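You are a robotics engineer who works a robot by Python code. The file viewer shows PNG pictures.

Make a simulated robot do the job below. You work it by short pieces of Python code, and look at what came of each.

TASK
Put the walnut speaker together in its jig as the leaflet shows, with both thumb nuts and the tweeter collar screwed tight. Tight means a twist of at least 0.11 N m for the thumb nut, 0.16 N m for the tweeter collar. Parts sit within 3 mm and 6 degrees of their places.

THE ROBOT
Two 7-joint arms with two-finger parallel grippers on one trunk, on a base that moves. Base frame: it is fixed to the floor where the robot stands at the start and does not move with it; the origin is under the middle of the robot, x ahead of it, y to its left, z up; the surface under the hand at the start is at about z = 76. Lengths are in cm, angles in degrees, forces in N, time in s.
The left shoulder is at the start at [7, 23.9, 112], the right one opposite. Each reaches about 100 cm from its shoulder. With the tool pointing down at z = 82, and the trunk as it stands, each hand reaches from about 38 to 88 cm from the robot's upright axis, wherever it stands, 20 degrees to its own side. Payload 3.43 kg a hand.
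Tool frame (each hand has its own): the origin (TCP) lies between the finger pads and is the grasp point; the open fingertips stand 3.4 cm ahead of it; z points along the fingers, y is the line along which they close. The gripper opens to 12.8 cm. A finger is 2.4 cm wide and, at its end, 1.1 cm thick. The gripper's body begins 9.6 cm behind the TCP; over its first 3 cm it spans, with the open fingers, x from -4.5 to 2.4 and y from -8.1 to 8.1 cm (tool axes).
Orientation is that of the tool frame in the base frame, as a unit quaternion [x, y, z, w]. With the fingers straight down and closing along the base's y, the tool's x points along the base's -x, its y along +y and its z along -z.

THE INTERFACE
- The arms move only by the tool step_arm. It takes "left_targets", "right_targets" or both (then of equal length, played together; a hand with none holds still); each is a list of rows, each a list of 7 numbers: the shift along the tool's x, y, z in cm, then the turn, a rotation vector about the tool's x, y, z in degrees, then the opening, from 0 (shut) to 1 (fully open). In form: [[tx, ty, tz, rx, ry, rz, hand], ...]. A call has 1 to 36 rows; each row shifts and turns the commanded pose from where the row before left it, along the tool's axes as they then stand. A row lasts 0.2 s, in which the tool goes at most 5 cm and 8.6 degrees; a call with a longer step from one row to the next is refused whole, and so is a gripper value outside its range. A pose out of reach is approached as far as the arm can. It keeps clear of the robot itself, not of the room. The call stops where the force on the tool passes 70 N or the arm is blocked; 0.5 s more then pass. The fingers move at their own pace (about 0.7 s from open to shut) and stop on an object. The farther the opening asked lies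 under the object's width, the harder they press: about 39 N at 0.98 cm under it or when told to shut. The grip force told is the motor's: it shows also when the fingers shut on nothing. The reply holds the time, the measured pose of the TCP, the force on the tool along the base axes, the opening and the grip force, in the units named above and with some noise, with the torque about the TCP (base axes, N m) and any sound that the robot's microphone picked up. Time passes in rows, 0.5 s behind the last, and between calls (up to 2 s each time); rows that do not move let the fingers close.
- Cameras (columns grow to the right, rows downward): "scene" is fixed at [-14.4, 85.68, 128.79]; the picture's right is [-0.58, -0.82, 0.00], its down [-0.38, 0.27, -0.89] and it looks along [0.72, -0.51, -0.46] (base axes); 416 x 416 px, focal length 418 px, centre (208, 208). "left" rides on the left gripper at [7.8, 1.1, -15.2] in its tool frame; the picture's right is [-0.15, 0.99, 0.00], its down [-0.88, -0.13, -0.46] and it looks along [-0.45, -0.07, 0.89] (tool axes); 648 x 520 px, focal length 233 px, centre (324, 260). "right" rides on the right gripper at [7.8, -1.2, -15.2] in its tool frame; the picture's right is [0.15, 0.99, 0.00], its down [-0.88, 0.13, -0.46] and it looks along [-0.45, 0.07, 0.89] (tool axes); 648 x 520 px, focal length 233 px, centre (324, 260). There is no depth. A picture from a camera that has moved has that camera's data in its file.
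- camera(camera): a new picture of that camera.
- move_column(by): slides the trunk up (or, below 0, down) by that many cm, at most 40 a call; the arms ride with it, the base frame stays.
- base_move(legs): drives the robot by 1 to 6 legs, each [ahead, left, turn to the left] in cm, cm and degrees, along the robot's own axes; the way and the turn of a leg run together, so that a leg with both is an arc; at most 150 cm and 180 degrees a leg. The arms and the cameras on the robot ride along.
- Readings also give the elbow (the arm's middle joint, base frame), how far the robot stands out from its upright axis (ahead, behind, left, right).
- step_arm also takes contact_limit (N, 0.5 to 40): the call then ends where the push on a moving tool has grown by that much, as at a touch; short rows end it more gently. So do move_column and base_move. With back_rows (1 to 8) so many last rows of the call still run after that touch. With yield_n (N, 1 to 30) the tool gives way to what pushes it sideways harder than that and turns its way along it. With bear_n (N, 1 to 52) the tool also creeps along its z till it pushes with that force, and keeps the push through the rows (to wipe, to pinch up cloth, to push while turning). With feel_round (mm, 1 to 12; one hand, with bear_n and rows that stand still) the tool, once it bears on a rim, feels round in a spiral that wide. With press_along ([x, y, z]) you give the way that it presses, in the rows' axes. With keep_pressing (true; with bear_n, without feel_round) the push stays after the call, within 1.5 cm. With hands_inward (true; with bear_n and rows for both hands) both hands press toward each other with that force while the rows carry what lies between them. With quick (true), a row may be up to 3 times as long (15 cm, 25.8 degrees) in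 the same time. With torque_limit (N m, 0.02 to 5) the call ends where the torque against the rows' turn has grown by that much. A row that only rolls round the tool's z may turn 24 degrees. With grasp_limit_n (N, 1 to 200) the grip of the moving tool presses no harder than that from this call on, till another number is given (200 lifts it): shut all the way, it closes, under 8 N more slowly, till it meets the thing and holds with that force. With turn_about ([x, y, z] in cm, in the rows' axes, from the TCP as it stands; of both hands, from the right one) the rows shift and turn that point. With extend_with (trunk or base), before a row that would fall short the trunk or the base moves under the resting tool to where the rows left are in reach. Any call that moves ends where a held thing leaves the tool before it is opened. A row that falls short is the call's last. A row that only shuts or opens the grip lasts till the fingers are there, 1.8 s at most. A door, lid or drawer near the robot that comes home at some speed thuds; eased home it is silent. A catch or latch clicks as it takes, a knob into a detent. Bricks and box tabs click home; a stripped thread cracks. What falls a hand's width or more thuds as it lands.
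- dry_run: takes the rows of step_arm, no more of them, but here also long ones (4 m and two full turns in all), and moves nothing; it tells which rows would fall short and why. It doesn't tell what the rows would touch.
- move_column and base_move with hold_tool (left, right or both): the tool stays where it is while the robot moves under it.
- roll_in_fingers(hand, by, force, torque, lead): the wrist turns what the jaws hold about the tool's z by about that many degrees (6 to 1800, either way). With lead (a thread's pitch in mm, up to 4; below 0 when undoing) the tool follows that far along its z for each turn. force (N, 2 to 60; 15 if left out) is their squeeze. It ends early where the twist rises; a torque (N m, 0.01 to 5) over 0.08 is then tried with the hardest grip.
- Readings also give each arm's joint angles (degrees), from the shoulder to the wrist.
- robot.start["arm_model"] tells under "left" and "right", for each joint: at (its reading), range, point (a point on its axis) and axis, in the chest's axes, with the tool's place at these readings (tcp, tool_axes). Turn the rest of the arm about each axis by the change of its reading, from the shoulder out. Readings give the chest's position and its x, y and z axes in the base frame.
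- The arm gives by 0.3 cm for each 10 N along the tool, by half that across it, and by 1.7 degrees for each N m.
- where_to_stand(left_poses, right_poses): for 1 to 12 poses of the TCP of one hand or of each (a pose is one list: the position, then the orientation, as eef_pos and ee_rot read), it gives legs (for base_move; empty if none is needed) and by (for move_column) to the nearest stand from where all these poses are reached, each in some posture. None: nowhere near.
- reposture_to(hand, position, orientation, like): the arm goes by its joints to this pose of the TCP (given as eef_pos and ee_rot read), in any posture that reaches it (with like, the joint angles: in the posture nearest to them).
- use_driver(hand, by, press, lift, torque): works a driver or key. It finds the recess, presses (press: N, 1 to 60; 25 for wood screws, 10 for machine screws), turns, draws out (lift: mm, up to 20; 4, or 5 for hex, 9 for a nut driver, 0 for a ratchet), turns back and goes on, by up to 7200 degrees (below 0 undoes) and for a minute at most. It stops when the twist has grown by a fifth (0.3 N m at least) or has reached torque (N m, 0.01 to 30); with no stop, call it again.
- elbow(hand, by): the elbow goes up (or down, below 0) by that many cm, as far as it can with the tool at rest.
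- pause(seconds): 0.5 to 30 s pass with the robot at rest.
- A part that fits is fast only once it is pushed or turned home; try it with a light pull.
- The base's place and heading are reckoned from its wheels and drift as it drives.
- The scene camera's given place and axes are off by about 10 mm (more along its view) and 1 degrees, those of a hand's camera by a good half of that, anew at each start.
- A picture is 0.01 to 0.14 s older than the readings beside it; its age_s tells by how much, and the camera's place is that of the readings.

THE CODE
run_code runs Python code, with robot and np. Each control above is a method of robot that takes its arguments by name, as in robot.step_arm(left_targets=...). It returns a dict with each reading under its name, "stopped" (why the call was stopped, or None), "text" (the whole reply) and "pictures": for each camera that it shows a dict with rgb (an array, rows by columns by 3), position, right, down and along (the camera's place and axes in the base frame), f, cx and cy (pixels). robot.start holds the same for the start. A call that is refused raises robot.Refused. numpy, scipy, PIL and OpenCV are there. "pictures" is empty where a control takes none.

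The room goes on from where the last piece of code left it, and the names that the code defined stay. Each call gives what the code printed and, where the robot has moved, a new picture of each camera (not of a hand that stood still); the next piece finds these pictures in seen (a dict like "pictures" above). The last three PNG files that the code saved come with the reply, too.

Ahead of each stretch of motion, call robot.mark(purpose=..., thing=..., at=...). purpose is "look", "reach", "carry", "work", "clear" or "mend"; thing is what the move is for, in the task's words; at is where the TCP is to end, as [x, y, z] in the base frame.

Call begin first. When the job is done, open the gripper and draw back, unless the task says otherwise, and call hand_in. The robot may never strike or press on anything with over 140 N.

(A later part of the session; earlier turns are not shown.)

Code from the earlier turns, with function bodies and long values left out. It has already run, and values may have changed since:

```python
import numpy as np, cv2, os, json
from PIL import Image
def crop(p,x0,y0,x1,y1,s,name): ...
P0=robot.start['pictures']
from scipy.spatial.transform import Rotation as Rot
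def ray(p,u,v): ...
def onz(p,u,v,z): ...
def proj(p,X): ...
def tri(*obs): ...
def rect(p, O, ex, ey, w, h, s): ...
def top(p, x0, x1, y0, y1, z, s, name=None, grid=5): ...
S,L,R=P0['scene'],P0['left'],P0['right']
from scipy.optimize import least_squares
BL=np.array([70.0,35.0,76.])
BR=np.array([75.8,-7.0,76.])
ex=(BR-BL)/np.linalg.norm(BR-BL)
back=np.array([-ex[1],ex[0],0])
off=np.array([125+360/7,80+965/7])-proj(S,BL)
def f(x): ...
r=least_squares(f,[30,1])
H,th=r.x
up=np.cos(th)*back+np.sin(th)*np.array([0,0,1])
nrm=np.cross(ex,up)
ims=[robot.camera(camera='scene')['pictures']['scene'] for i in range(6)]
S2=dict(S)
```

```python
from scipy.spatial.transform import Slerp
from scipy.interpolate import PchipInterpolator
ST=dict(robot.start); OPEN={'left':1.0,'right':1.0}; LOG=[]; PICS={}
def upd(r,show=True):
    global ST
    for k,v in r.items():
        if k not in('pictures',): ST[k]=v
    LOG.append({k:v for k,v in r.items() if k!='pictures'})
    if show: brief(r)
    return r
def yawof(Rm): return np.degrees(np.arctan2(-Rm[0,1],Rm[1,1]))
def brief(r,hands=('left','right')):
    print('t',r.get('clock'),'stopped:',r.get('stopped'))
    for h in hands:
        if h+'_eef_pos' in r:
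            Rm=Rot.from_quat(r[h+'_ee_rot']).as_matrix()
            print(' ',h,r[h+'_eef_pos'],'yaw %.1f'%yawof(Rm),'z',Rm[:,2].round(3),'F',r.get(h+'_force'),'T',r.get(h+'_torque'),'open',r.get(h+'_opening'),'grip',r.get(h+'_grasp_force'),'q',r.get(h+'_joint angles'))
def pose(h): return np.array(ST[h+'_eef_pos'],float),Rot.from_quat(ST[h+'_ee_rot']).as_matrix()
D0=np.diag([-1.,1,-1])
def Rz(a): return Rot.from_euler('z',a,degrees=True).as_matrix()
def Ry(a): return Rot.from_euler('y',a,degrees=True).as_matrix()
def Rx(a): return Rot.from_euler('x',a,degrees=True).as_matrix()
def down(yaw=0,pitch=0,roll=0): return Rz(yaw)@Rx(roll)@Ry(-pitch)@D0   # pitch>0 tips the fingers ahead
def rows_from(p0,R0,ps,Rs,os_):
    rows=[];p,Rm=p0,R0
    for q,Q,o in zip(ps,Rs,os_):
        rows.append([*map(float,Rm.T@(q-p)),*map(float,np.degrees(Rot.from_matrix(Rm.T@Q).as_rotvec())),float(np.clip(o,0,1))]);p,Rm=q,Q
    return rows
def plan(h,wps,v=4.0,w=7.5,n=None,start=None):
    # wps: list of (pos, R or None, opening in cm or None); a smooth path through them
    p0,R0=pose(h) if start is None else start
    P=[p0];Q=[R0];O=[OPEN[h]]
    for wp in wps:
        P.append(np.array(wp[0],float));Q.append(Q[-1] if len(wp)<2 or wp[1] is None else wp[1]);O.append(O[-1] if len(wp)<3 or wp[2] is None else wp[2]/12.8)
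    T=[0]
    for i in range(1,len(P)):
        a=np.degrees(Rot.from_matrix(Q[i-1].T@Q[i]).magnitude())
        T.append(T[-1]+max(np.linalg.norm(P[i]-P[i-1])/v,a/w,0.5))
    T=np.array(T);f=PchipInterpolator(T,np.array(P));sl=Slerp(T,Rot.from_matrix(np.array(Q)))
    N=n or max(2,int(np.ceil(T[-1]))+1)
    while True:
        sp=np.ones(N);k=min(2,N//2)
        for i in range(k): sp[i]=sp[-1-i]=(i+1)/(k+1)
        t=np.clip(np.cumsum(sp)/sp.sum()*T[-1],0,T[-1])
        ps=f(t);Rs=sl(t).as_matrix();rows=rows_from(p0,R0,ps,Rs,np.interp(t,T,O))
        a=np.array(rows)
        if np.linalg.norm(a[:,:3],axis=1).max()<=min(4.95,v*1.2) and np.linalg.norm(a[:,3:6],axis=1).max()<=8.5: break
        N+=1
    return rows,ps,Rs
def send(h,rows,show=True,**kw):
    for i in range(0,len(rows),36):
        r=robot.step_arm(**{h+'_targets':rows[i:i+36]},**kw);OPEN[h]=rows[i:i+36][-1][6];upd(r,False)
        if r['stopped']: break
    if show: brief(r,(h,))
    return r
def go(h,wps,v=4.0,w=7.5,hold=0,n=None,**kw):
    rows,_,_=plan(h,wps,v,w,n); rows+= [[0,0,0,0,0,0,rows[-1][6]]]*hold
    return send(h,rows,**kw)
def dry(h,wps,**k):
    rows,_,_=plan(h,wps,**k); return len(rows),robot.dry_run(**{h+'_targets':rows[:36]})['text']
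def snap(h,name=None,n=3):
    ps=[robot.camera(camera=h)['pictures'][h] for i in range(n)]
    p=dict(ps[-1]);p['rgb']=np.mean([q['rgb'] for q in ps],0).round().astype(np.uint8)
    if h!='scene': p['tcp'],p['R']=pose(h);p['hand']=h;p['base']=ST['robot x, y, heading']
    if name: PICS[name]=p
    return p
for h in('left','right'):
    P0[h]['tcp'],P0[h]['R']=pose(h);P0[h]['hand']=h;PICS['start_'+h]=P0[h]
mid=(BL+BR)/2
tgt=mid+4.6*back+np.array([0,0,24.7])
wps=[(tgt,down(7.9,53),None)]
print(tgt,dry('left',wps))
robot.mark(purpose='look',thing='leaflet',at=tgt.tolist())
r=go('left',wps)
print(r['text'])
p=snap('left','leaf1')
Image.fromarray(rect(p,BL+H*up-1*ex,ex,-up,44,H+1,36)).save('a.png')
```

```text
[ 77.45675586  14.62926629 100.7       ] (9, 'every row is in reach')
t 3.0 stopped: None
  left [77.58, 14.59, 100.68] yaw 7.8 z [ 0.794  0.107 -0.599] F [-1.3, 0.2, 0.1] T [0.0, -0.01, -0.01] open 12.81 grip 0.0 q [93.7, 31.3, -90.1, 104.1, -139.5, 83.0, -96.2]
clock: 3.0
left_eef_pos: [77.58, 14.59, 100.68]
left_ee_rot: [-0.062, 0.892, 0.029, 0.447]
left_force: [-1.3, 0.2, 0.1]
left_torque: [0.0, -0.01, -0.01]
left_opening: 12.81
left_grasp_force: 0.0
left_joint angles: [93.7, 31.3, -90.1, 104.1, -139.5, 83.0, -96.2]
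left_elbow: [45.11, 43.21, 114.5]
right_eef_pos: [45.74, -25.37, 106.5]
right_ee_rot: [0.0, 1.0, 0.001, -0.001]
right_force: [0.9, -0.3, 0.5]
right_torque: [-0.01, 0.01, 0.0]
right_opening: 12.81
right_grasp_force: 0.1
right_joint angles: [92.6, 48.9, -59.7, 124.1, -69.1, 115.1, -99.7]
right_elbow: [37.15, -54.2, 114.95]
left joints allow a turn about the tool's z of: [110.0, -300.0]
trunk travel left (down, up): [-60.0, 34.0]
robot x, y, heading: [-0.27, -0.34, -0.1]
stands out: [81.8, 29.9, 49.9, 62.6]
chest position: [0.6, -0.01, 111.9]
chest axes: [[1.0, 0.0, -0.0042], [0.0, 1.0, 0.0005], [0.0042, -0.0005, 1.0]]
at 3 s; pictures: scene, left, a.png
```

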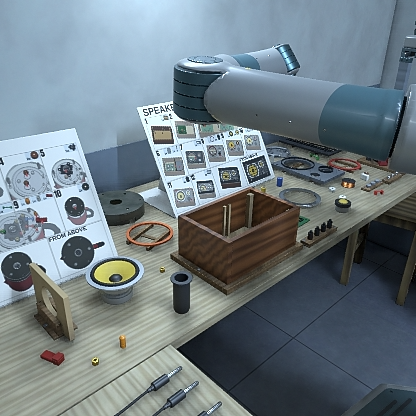

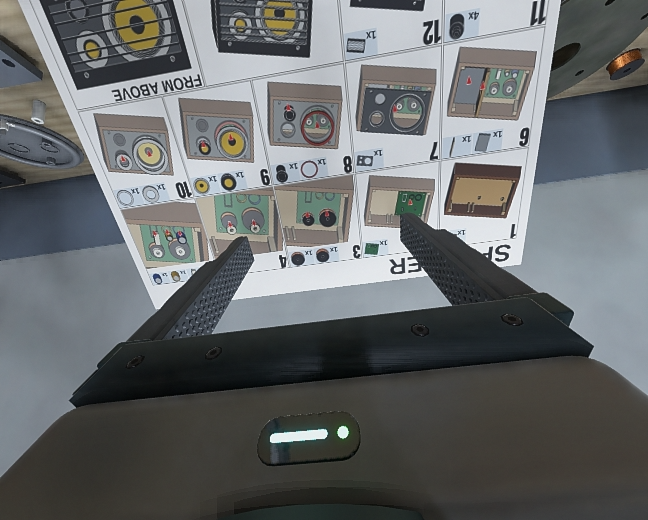

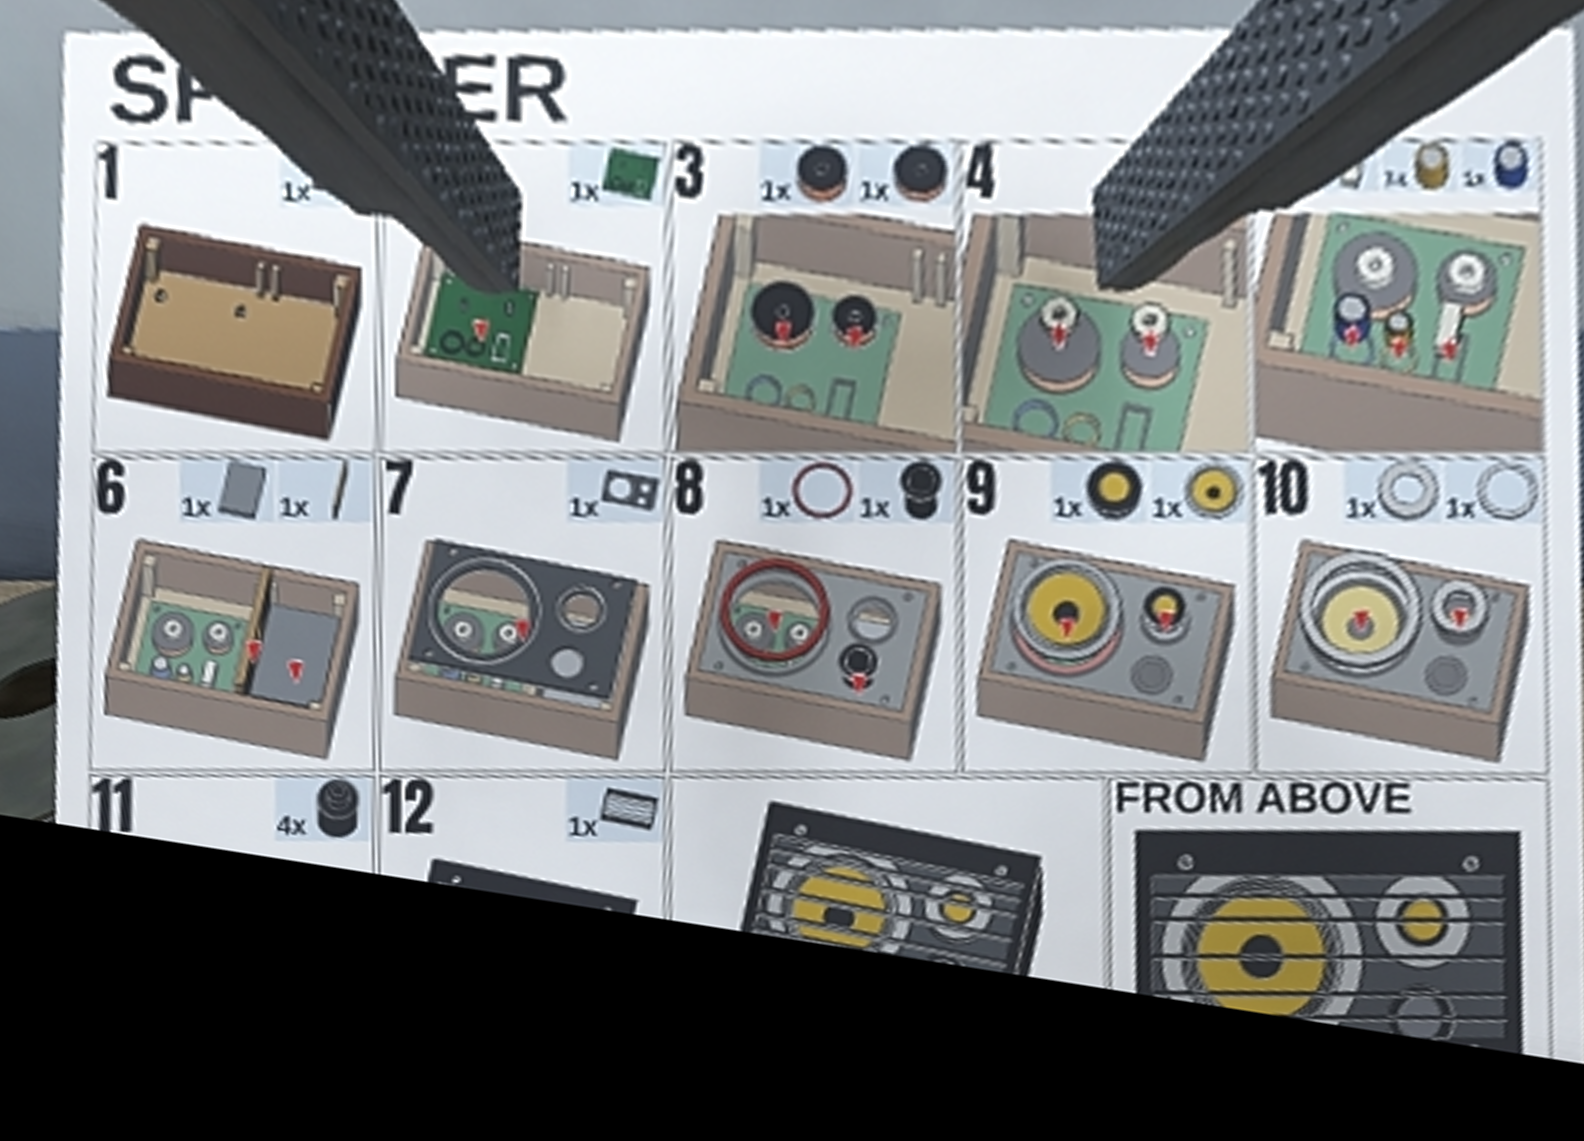

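```python
p=snap('left','leaf1',n=8)
Image.fromarray(rect(p,BL+(H-3)*up+8*ex,ex,-up,34,10,50)).save('a.png')
Image.fromarray(rect(p,BL+(H-12)*up+0.5*ex,ex,-up,42,10,42)).save('b.png')
a=np.array(crop(p,0,0,130,220,4,'c.png'));b=np.array(crop(p,518,0,648,220,4,'c.png'))
Image.fromarray(np.hstack([a,b])[::-1,::-1]).save('c.png')
```

```text
at 3 s; pictures: a.png, b.png, c.png
```

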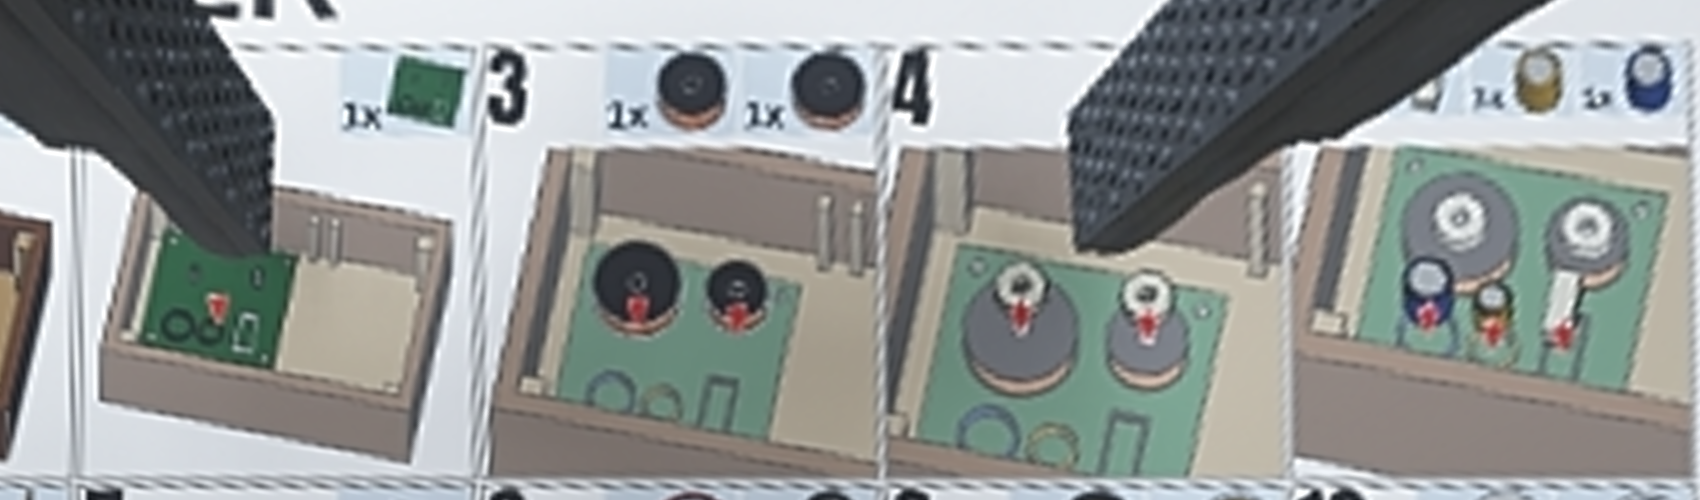

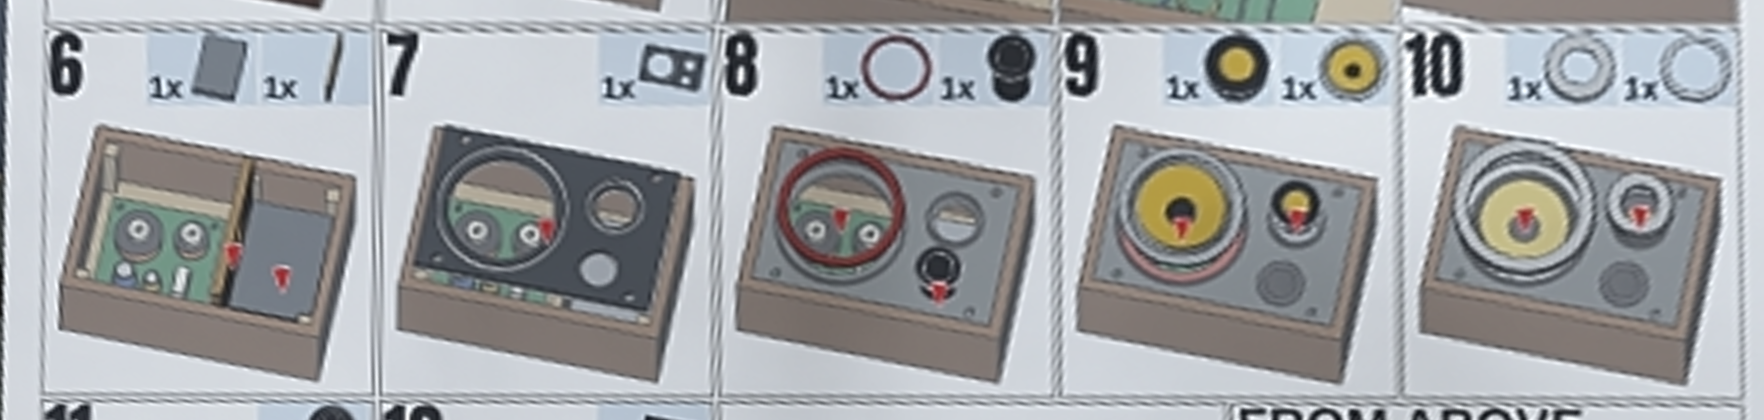

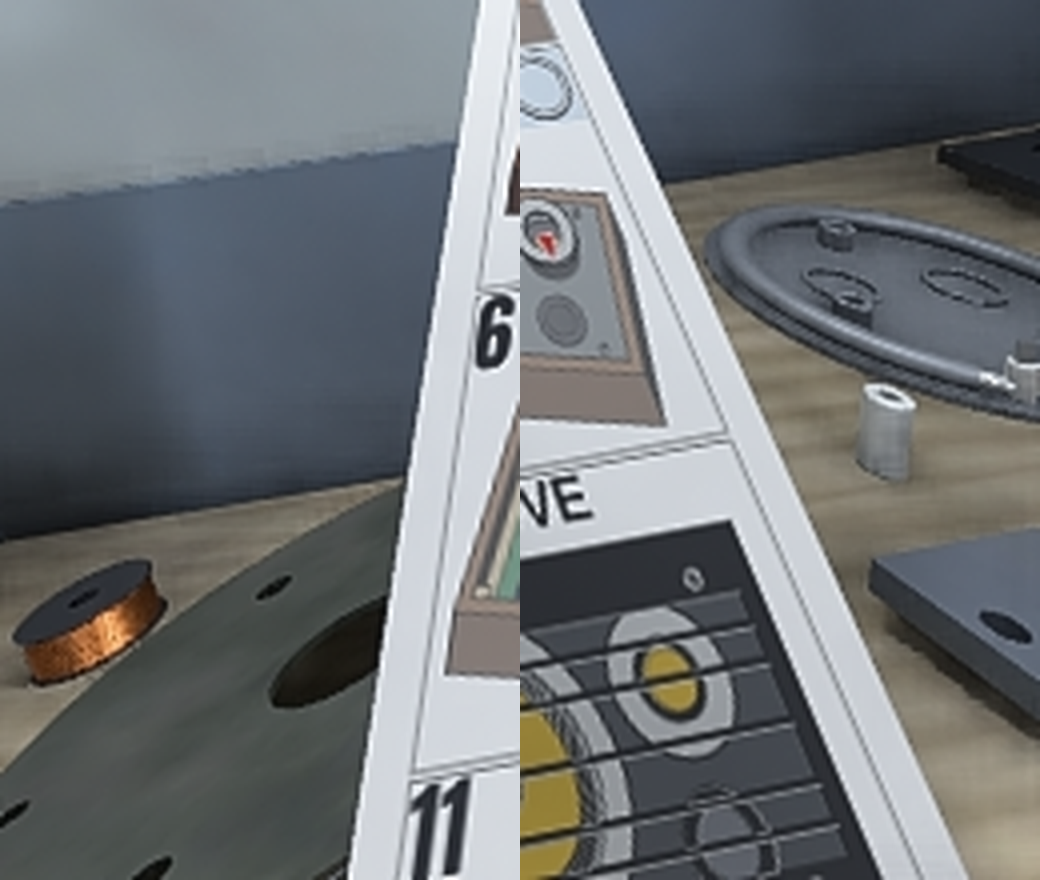

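```python
AM=robot.start['arm_model']
def fk(h,q):
    m=AM[h];T=np.eye(4);pts=[]
    for i in range(7):
        a=np.array(m['axis'][i]);a/=np.linalg.norm(a);c=np.array(m['point'][i])
        pts.append(T[:3,:3]@c+T[:3,3])
        Rm=Rot.from_rotvec(a*np.radians(q[i]-m['at'][i])).as_matrix();A=np.eye(4);A[:3,:3]=Rm;A[:3,3]=c-Rm@c;T=T@A
    return T[:3,:3]@np.array(m['tcp'])+T[:3,3],T[:3,:3]@np.array(m['tool_axes']).T,np.array(pts)
def ik(h,p,Rm,chest,q0=None,hd=0,wl=0.3):
    rg=np.array(AM[h]['range']);q0=np.clip(np.array(ST[h+'_joint angles'] if q0 is None else q0),rg[:,0]+1,rg[:,1]-1)
    pl=Rz(-hd)@(np.array(p)-chest);Rl=Rz(-hd)@Rm
    def f(q):
        a,b,_=fk(h,q);u=(q-rg.mean(1))/(rg[:,1]-rg[:,0])*2
        return np.r_[a-pl,np.degrees(Rot.from_matrix(Rl.T@b).as_rotvec())*.5,wl*u**3]
    r=least_squares(f,q0,bounds=(rg[:,0],rg[:,1]));a,b,pts=fk(h,r.x)
    return r.x.round(0),round(float(np.linalg.norm(r.fun[:6])),2),(Rz(hd)@pts[3]+chest).round(0)
a,b,_=fk('left',ST['left_joint angles']);print(a+np.array(ST['chest position']),ST['left_eef_pos'])
LF=PICS['leaf1']
print('small coil top',tri((L,1236/2.4,603/2.4),(LF,518+(520-85)/4,(880-597)/4)))
print('kettle leaflet BR',onz(L,1236/2.4,320/2.4,76),onz(S,427/3.6,170+310/3.6,76))
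print('k.leaflet TR ray',[onz(S,76,128,z).round(1) for z in(100,102,104)])
print('bench far edge',onz(L,1215/2.4,645/2.4,76),onz(L,1500/2.4,580/2.4,76),onz(LF,648-1/4,(880-540)/4,76),onz(LF,648-395/4,(880-478)/4,76),onz(LF,130-(670-520)/4,(880-185)/4,76))
print('base front',[onz(R,385,124,z).round(1) for z in(10,20,30,40)])
print('side table corner',onz(S,612/3.6,170+630/3.6,76))
print('port',onz(S,653/3.6,170+500/3.6,76),'woofer',onz(S,420/3.6,170+462/3.6,76),'brace',onz(S,200/3.6,170+560/3.6,76))
T_={'pcb':('left',(52.5,11,79.5),98),'cabL':('left',(45,37,82),98),'cabLhi':('left',(45,37,96),98),'cabL_r':('right',(45,37,82),98),'cabLhi_r':('right',(45,37,96),98),
'scoil':('left',(85.5,59.5,79.6),30),'grille':('right',(90,-44,80.5),8),'pegs':('left',(41.5,10,80),8),'pegs_r':('right',(41.5,10,80),8),'port':('left',(35,59,85),8),'tw':('right',(48.5,-6.5,80),8),'brace':('left',(45,77,85),8),'cabtop':('left',(40,22,100),8)}
for st in[(0,0,0),(0,0,12),(12,2,12),(12,2,22),(18,5,22)]:
    print('stand',st)
    for k,(h,p,y) in T_.items(): print('   ',k,*ik(h,p,down(y),np.array([st[0]+.6,st[1],111.9+st[2]]),q0=[70,30,-50,90,-60,80,-60]))
```

```text
[ 77.23767139  14.80291715 101.47001483] [77.58, 14.59, 100.68]
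small coil top (array([85.14, 59.61, 77.32]), [array([-0.4,  0.9]), array([ 2.3, -1.8])])
kettle leaflet BR [59.96268282 55.26496596 76.        ] [60.33673274 57.11534767 76.        ]
k.leaflet TR ray [array([ 80.8,  55.9, 100. ]), array([ 74.1,  58. , 102. ]), array([ 67.5,  60. , 104. ])]
bench far edge [90.34818966 59.6546574  76.        ] [86.90055313 85.5678921  76.        ] [89.34182801 69.56886244 76.        ] [91.20427025 54.80085546 76.        ] [101.50093514 -23.97943938  76.        ]
base front [array([27.9, -2.3, 10. ]), array([28.8, -4.5, 20. ]), array([29.7, -6.7, 30. ]), array([30.6, -8.8, 40. ])]
side table corner [31.11408927 61.21793029 76.        ]
port [37.56311864 54.93007255 76.        ] woofer [47.29669376 63.49203255 76.        ] brace [46.737082   75.39008812 76.        ]
stand (0, 0, 0)
    pcb [  89.   31. -103.  113.  -96.   78.    1.] 0.0 [ 46.  43. 110.]
    cabL [ 82.  71. -92. 127. -98.  84. -25.] 0.0 [ 24.  63. 109.]
    cabLhi [108.  70. -98. 127. -80.  94. -25.] 0.0 [ 24.  63. 117.]
    cabL_r [  85.  -23.  -95.   77.  -99.   79. -172.] 6.7 [ 45.  -4. 108.]
    cabLhi_r [  99.  -23.  -87.   77.  -86.   84. -172.] 6.8 [ 45.  -4. 118.]
    scoil [  83.   29.  -88.   10.  -90.   74. -169.] 7.55 [ 46.  42. 107.]
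    grille [  86.   27.  -99.   36.  -90.   72. -172.] 9.15 [ 47. -41. 109.]
    pegs [  89.   30. -105.  132. -101.   79.  -69.] 0.0 [ 46.  43. 111.]
    pegs_r [  90.    1. -104.  112.  -95.   77.  -77.] 0.0 [ 50. -22. 111.]
    port [  24.  107.  -45.  120.  -85.   65. -154.] 0.0 [  5.  66. 123.]
    tw [  90.   25. -104.  118.  -97.   77.  -95.] 0.0 [ 47. -39. 111.]
    brace [ 138.   87. -147.   83.  -91.   81. -172.] 3.87 [ 12.  67. 113.]
    cabtop [116.  51. -98. 137. -70.  87. -87.] 0.0 [ 34.  55. 124.]
stand (0, 0, 12)
    pcb [  74.   30. -102.  106. -110.   76.   -1.] 0.0 [ 44.  42. 113.]
    cabL [  61.   67.  -87.  121. -112.   76.  -26.] 0.0 [ 24.  62. 115.]
    cabLhi [ 85.  71. -93. 128. -95.  86. -25.] 0.0 [ 24.  63. 123.]
    cabL_r [  73.  -23. -103.   74. -109.   73. -172.] 7.41 [ 44.  -4. 113.]
    cabLhi_r [  87.  -23.  -94.   78.  -97.   80. -172.] 6.65 [ 45.  -4. 122.]
    scoil [  73.   28.  -81.   10.  -94.   65. -168.] 9.27 [ 45.  41. 113.]
    grille [  78.   25. -102.   32.  -90.   62. -172.] 10.34 [ 46. -39. 115.]
    pegs [  72.   30. -106.  124. -117.   79.  -73.] 0.0 [ 44.  43. 111.]
    pegs_r [  74.    2. -107.  105. -110.   78.  -81.] 0.0 [ 48. -22. 112.]
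    port [  -4.  102.  -35.  115.  -96.   50. -148.] 0.0 [ 10.  66. 130.]
    tw [  75.   25. -105.  111. -111.   76.  -97.] 0.0 [ 46. -39. 113.]
    brace [  91.   84. -117.   79.  -90.   64. -172.] 3.8 [ 14.  66. 123.]
    cabtop [  98.   51. -101.  141.  -90.   83.  -83.] 0.01 [ 36.  55. 128.]
stand (12, 2, 12)
    pcb [  71.   29. -106.  125. -118.   80.   19.] 0.0 [ 56.  44. 111.]
    cabL [  45.   74.  -80.  140. -123.   79.  -14.] 0.01 [ 30.  66. 114.]
    cabLhi [ 71.  78. -79. 144. -96.  89. -17.] 2.05 [ 31.  67. 121.]
    cabL_r [  58.  -23.  -93.   83. -121.   90. -172.] 4.6 [ 52.  -2. 104.]
    cabLhi_r [  80.  -23.  -90.   89. -100.   87. -166.] 5.47 [ 57.  -2. 118.]
    scoil [  72.   31.  -83.   12.  -90.   74. -170.] 0.33 [ 56.  45. 112.]
    grille [  77.   36. -100.   47.  -90.   68. -172.] 3.76 [ 55. -44. 115.]
    pegs [  69.   23. -113.  139. -126.   86.  -51.] 0.01 [ 57.  40. 108.]
    pegs_r [  71.   -1. -111.  121. -117.   83.  -61.] 0.0 [ 59. -18. 109.]
    port [  -5.  115.  -57.  129. -114.   27. -131.] 0.0 [ 22.  66. 139.]
    tw [  71.   27. -109.  130. -121.   81.  -80.] 0.0 [ 56. -39. 110.]
    brace [  45.   99.  -79.   95.  -90.   57. -172.] 2.43 [ 17.  69. 127.]
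    cabtop [ 90.  45. -92. 144. -82.  89. -73.] 7.61 [ 52.  54. 124.]
stand (12, 2, 22)
    pcb [  58.   28. -104.  114. -128.   77.   12.] 0.0 [ 52.  43. 113.]
    cabL [  31.   68.  -77.  129. -134.   72.  -17.] 0.0 [ 30.  64. 118.]
    cabLhi [  53.   76.  -81.  143. -117.   81.  -13.] 0.01 [ 30.  67. 126.]
    cabL_r [  53.  -23. -102.   75. -126.   80. -172.] 4.9 [ 49.  -2. 110.]
    cabLhi_r [  61.  -23.  -90.   85. -118.   92. -172.] 4.82 [ 53.  -2. 116.]
    scoil [  64.   29.  -81.   10.  -91.   64. -170.] 2.94 [ 54.  44. 117.]
    grille [  70.   32. -102.   41.  -90.   58. -172.] 5.43 [ 55. -42. 120.]
    pegs [  54.   26. -111.  127. -138.   84.  -62.] 0.0 [ 51.  42. 110.]
    pegs_r [  58.    2. -113.  111. -129.   82.  -70.] 0.0 [ 55. -20. 110.]
    port [  -3.   99.  -60.  120. -124.   33. -128.] 0.0 [ 21.  69. 138.]
    tw [  58.   28. -107.  119. -131.   79.  -87.] 0.0 [ 52. -39. 112.]
    brace [ -14.   91.  -32.   87.  -90.   44. -172.] 2.32 [ 22.  69. 133.]
    cabtop [  70.   46.  -95.  144. -106.   91.  -73.] 5.92 [ 49.  54. 123.]
stand (18, 5, 22)
    pcb [  57.   24. -109.  119. -133.   80.   23.] 0.0 [ 58.  43. 111.]
    cabL [  22.   67.  -75.  136. -143.   77.   -9.] 0.01 [ 33.  67. 116.]
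    cabLhi [  38.   73.  -69.  144. -116.   84.  -13.] 4.32 [ 35.  69. 123.]
    cabL_r [  44.  -23.  -99.   80. -133.   90. -172.] 2.36 [ 51.   1. 106.]
    cabLhi_r [  55.  -23.  -90.   93. -123.  100. -166.] 3.73 [ 56.   1. 112.]
    scoil [  61.   41.  -86.   39.  -92.   64. -152.] 0.01 [ 55.  55. 118.]
    grille [  69.   40. -103.   50.  -90.   58. -172.] 3.37 [ 58. -44. 121.]
    pegs [  52.   18. -117.  130. -142.   88.  -51.] 0.01 [ 57.  40. 107.]
    pegs_r [  55.    3. -117.  119. -134.   86.  -62.] 0.0 [ 59. -18. 108.]
    port [  15.  100.  -84.  128. -141.   34. -115.] 0.01 [ 24.  72. 138.]
    tw [  52.   32. -108.  128. -139.   83.  -84.] 0.0 [ 55. -39. 110.]
    brace [  31.   96.  -84.   95.  -90.   37. -172.] 0.84 [ 25.  72. 135.]
    cabtop [  68.   33.  -98.  144. -106.   94.  -60.] 9.33 [ 60.  50. 119.]
at 3 s; pictures: none, as the robot has not moved
```

```python
robot.mark(purpose='reach',thing='crossover board',at=[52.8,10.8,79.5])
w1=[((66,13.5,101),down(25,22),12.0),((58,12.2,98),down(55,4),11.2)]
print(dry('left',w1+[((52.8,10.8,87),down(98.7),10.8)]))
go('left',w1)
p=snap('left','pcb0')
go('left',[((53.5,11,92),down(90),10.8),((52.8,10.8,86),down(98.7),10.8)])
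p=snap('left','pcb1')
crop(PICS['pcb0'],0,0,648,400,2.4,'a.png')
crop(p,150,40,500,330,4,'b.png')
```

```text
(17, 'every row is in reach')
t 6.0 stopped: None
  left [57.86, 12.09, 98.26] yaw 55.1 z [ 0.038  0.061 -0.997] F [-0.1, 0.4, 0.1] T [0.02, 0.01, -0.01] open 11.24 grip 0.1 q [98.0, 30.0, -85.5, 105.3, -84.2, 99.0, -49.2]
t 8.0 stopped: None
  left [52.99, 10.89, 86.06] yaw 98.8 z [-0.005  0.004 -1.   ] F [-0.3, 0.3, 0.4] T [-0.01, -0.04, 0.0] open 10.89 grip 0.1 q [88.7, 32.0, -91.4, 114.8, -91.9, 88.8, 1.6]
at 8 s; pictures: scene, left, a.png, b.png
```

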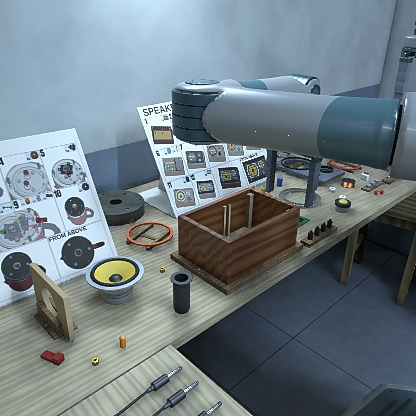

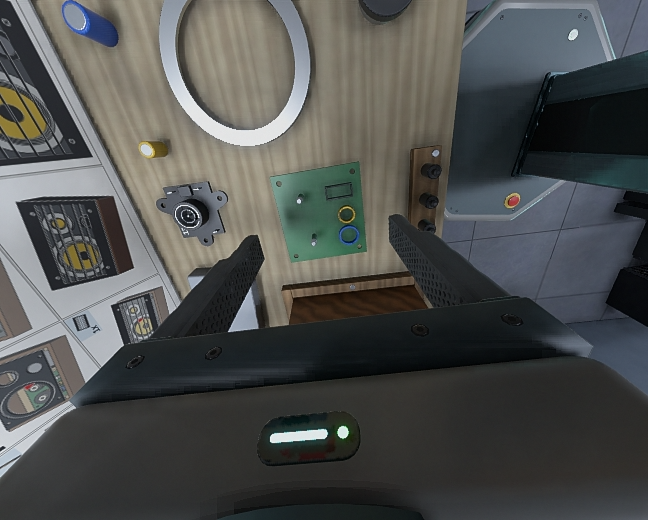

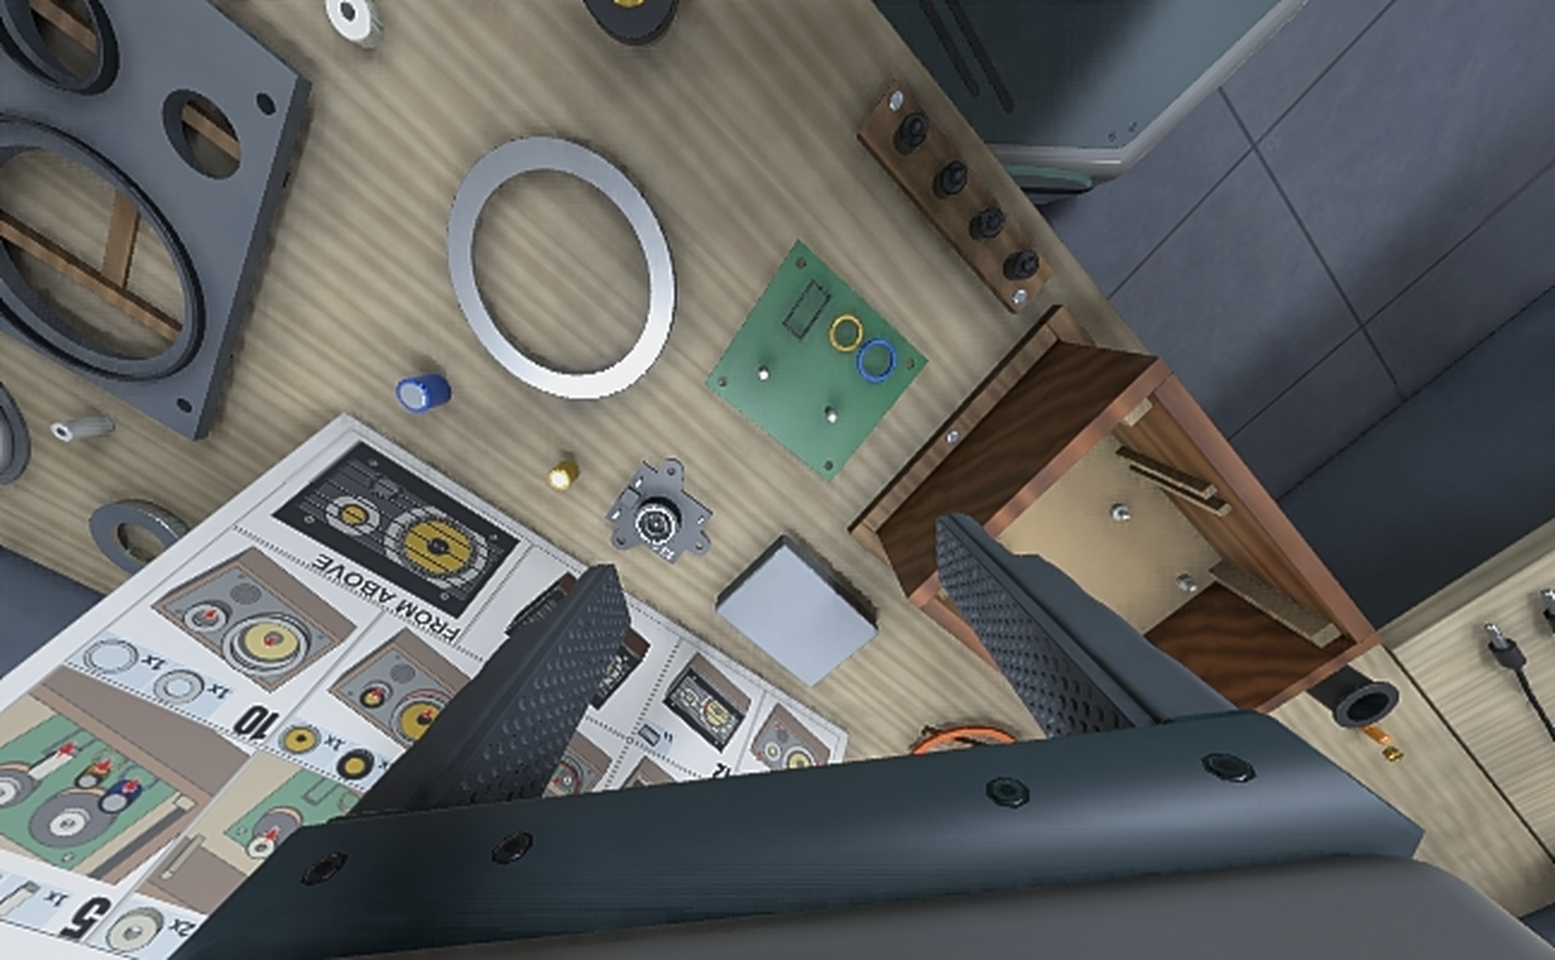

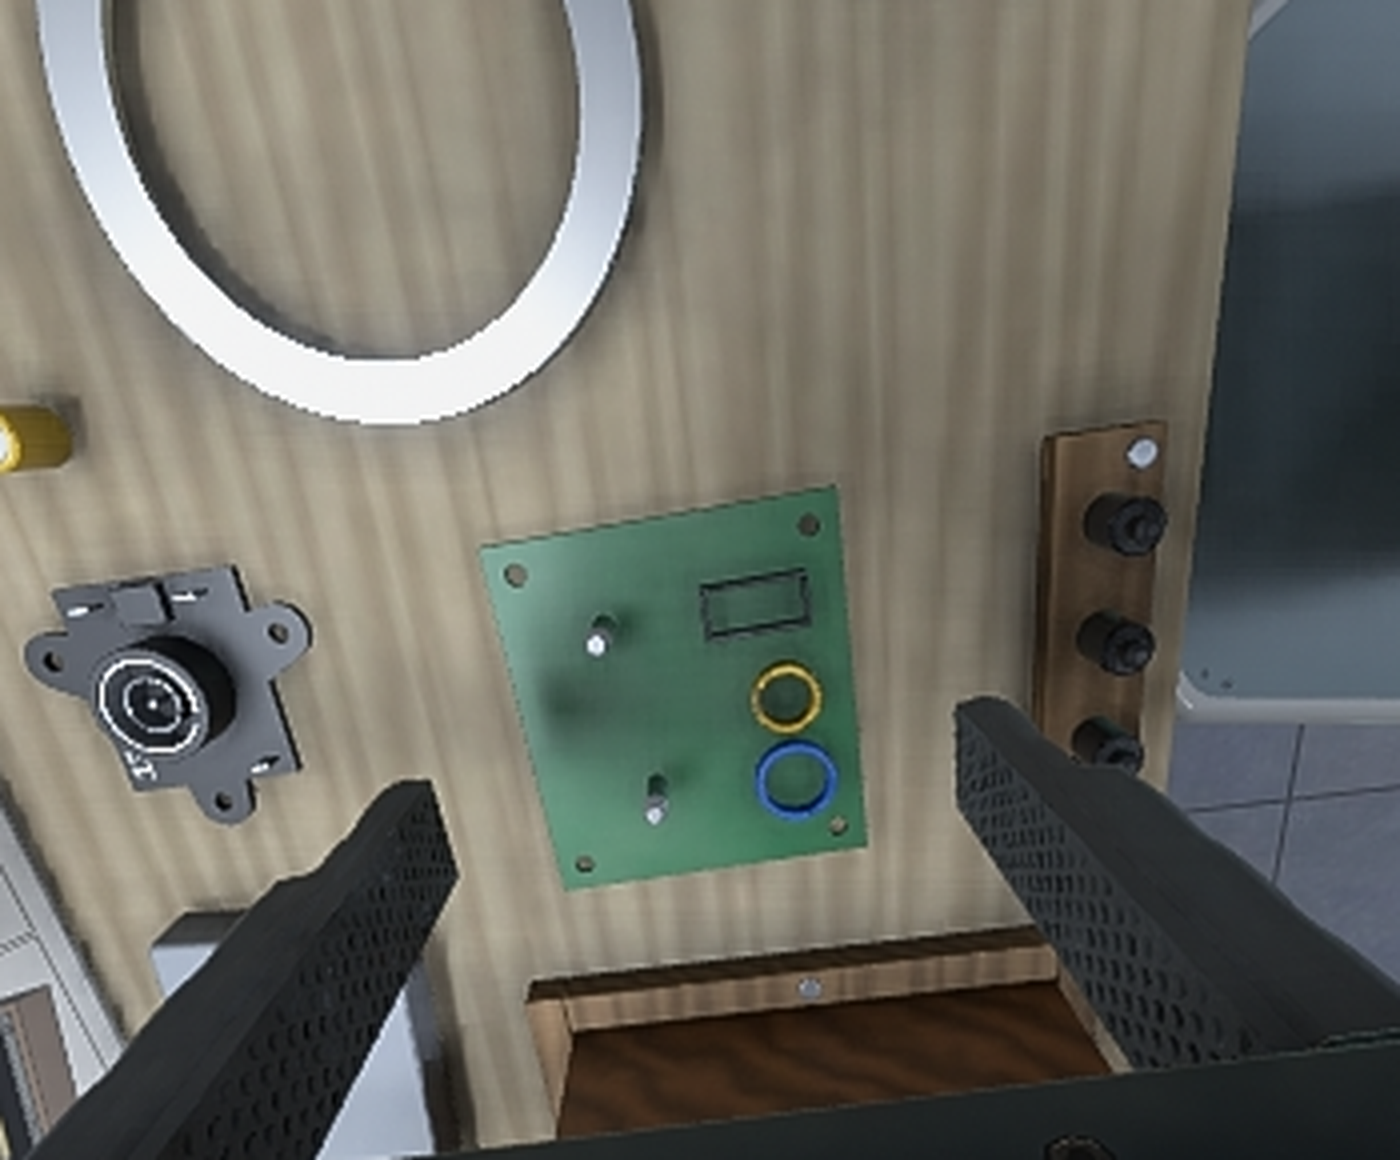

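```python
r=robot.camera(camera='left');print([k for k in r.keys()]);print(r['text'])
def camR(p): return np.array([p['right'],p['down'],p['along']]).T
NOM={}
for h in('left','right'):
    p=P0[h];NOM[h]=(p['R'].T@(p['position']-p['tcp']),p['R'].T@camR(p));print(h,NOM[h][0],NOM[h][1].round(4))
def tcp_of(p):
    t,Rc=NOM[p['hand']];Rm=camR(p)@Rc.T;U,_,V=np.linalg.svd(Rm);Rm=U@V;return p['position']-Rm@t,Rm
for k in('leaf1','pcb0','pcb1'):
    a,b=tcp_of(PICS[k]);print(k,a.round(2),PICS[k]['tcp'],b[:,2].round(4),PICS[k]['R'][:,2].round(4))
for i in range(5):
    q=robot.camera(camera='left')['pictures']['left'];print(q['position'],q['along'],q['right'])
p=PICS['pcb0']
print('collar',onz(p,140/2.4,535/2.4,77))
print('leaflet BR',onz(p,345/2.4,413/2.4,76))
top(p,35,105,-30,65,76.2,17,'a.png')
top(PICS['pcb1'],36,72,-10,24,76.2,36,'b.png',grid=2)
```

```text
['stopped', 'text', 'taken', 'pictures']
taken
left [  7.88048427   1.09       -15.23426952] [[-1.470e-01 -8.803e-01 -4.512e-01]
 [ 9.891e-01 -1.312e-01 -6.630e-02]
 [-8.000e-04 -4.560e-01  8.900e-01]]
right [  7.83044437  -1.21       -15.21436956] [[ 1.482e-01 -8.796e-01 -4.521e-01]
 [ 9.889e-01  1.315e-01  6.850e-02]
 [-7.000e-04 -4.573e-01  8.894e-01]]
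leaf1 [ 77.48  14.68 100.71] [ 77.58  14.59 100.68] [ 0.7936  0.1061 -0.5991] [ 0.7937  0.1071 -0.5988]
pcb0 [57.81 12.29 98.  ] [57.86 12.09 98.26] [ 0.0377  0.0603 -0.9975] [ 0.0383  0.0606 -0.9974]
pcb1 [52.63 11.09 86.  ] [52.99 10.89 86.06] [-0.002   0.0044 -1.    ] [-0.0046  0.0039 -1.    ]
[ 52.77   3.07 101.2 ] [-0.0044  0.4599 -0.888 ] [-1.     -0.0042  0.0029]
[ 52.77   3.07 101.2 ] [-0.0044  0.4599 -0.888 ] [-1.     -0.0042  0.0029]
[ 52.77   3.07 101.2 ] [-0.0044  0.4599 -0.888 ] [-1.     -0.0042  0.0029]
[ 52.77   3.07 101.2 ] [-0.0044  0.4599 -0.888 ] [-1.     -0.0042  0.0029]
[ 52.77   3.07 101.2 ] [-0.0044  0.4599 -0.888 ] [-1.     -0.0042  0.0029]
collar [ 92.23044454 -12.98445635  77.        ]
leaflet BR [75.48266969 -7.55496147 76.        ]
at 8 s; pictures: a.png, b.png
```

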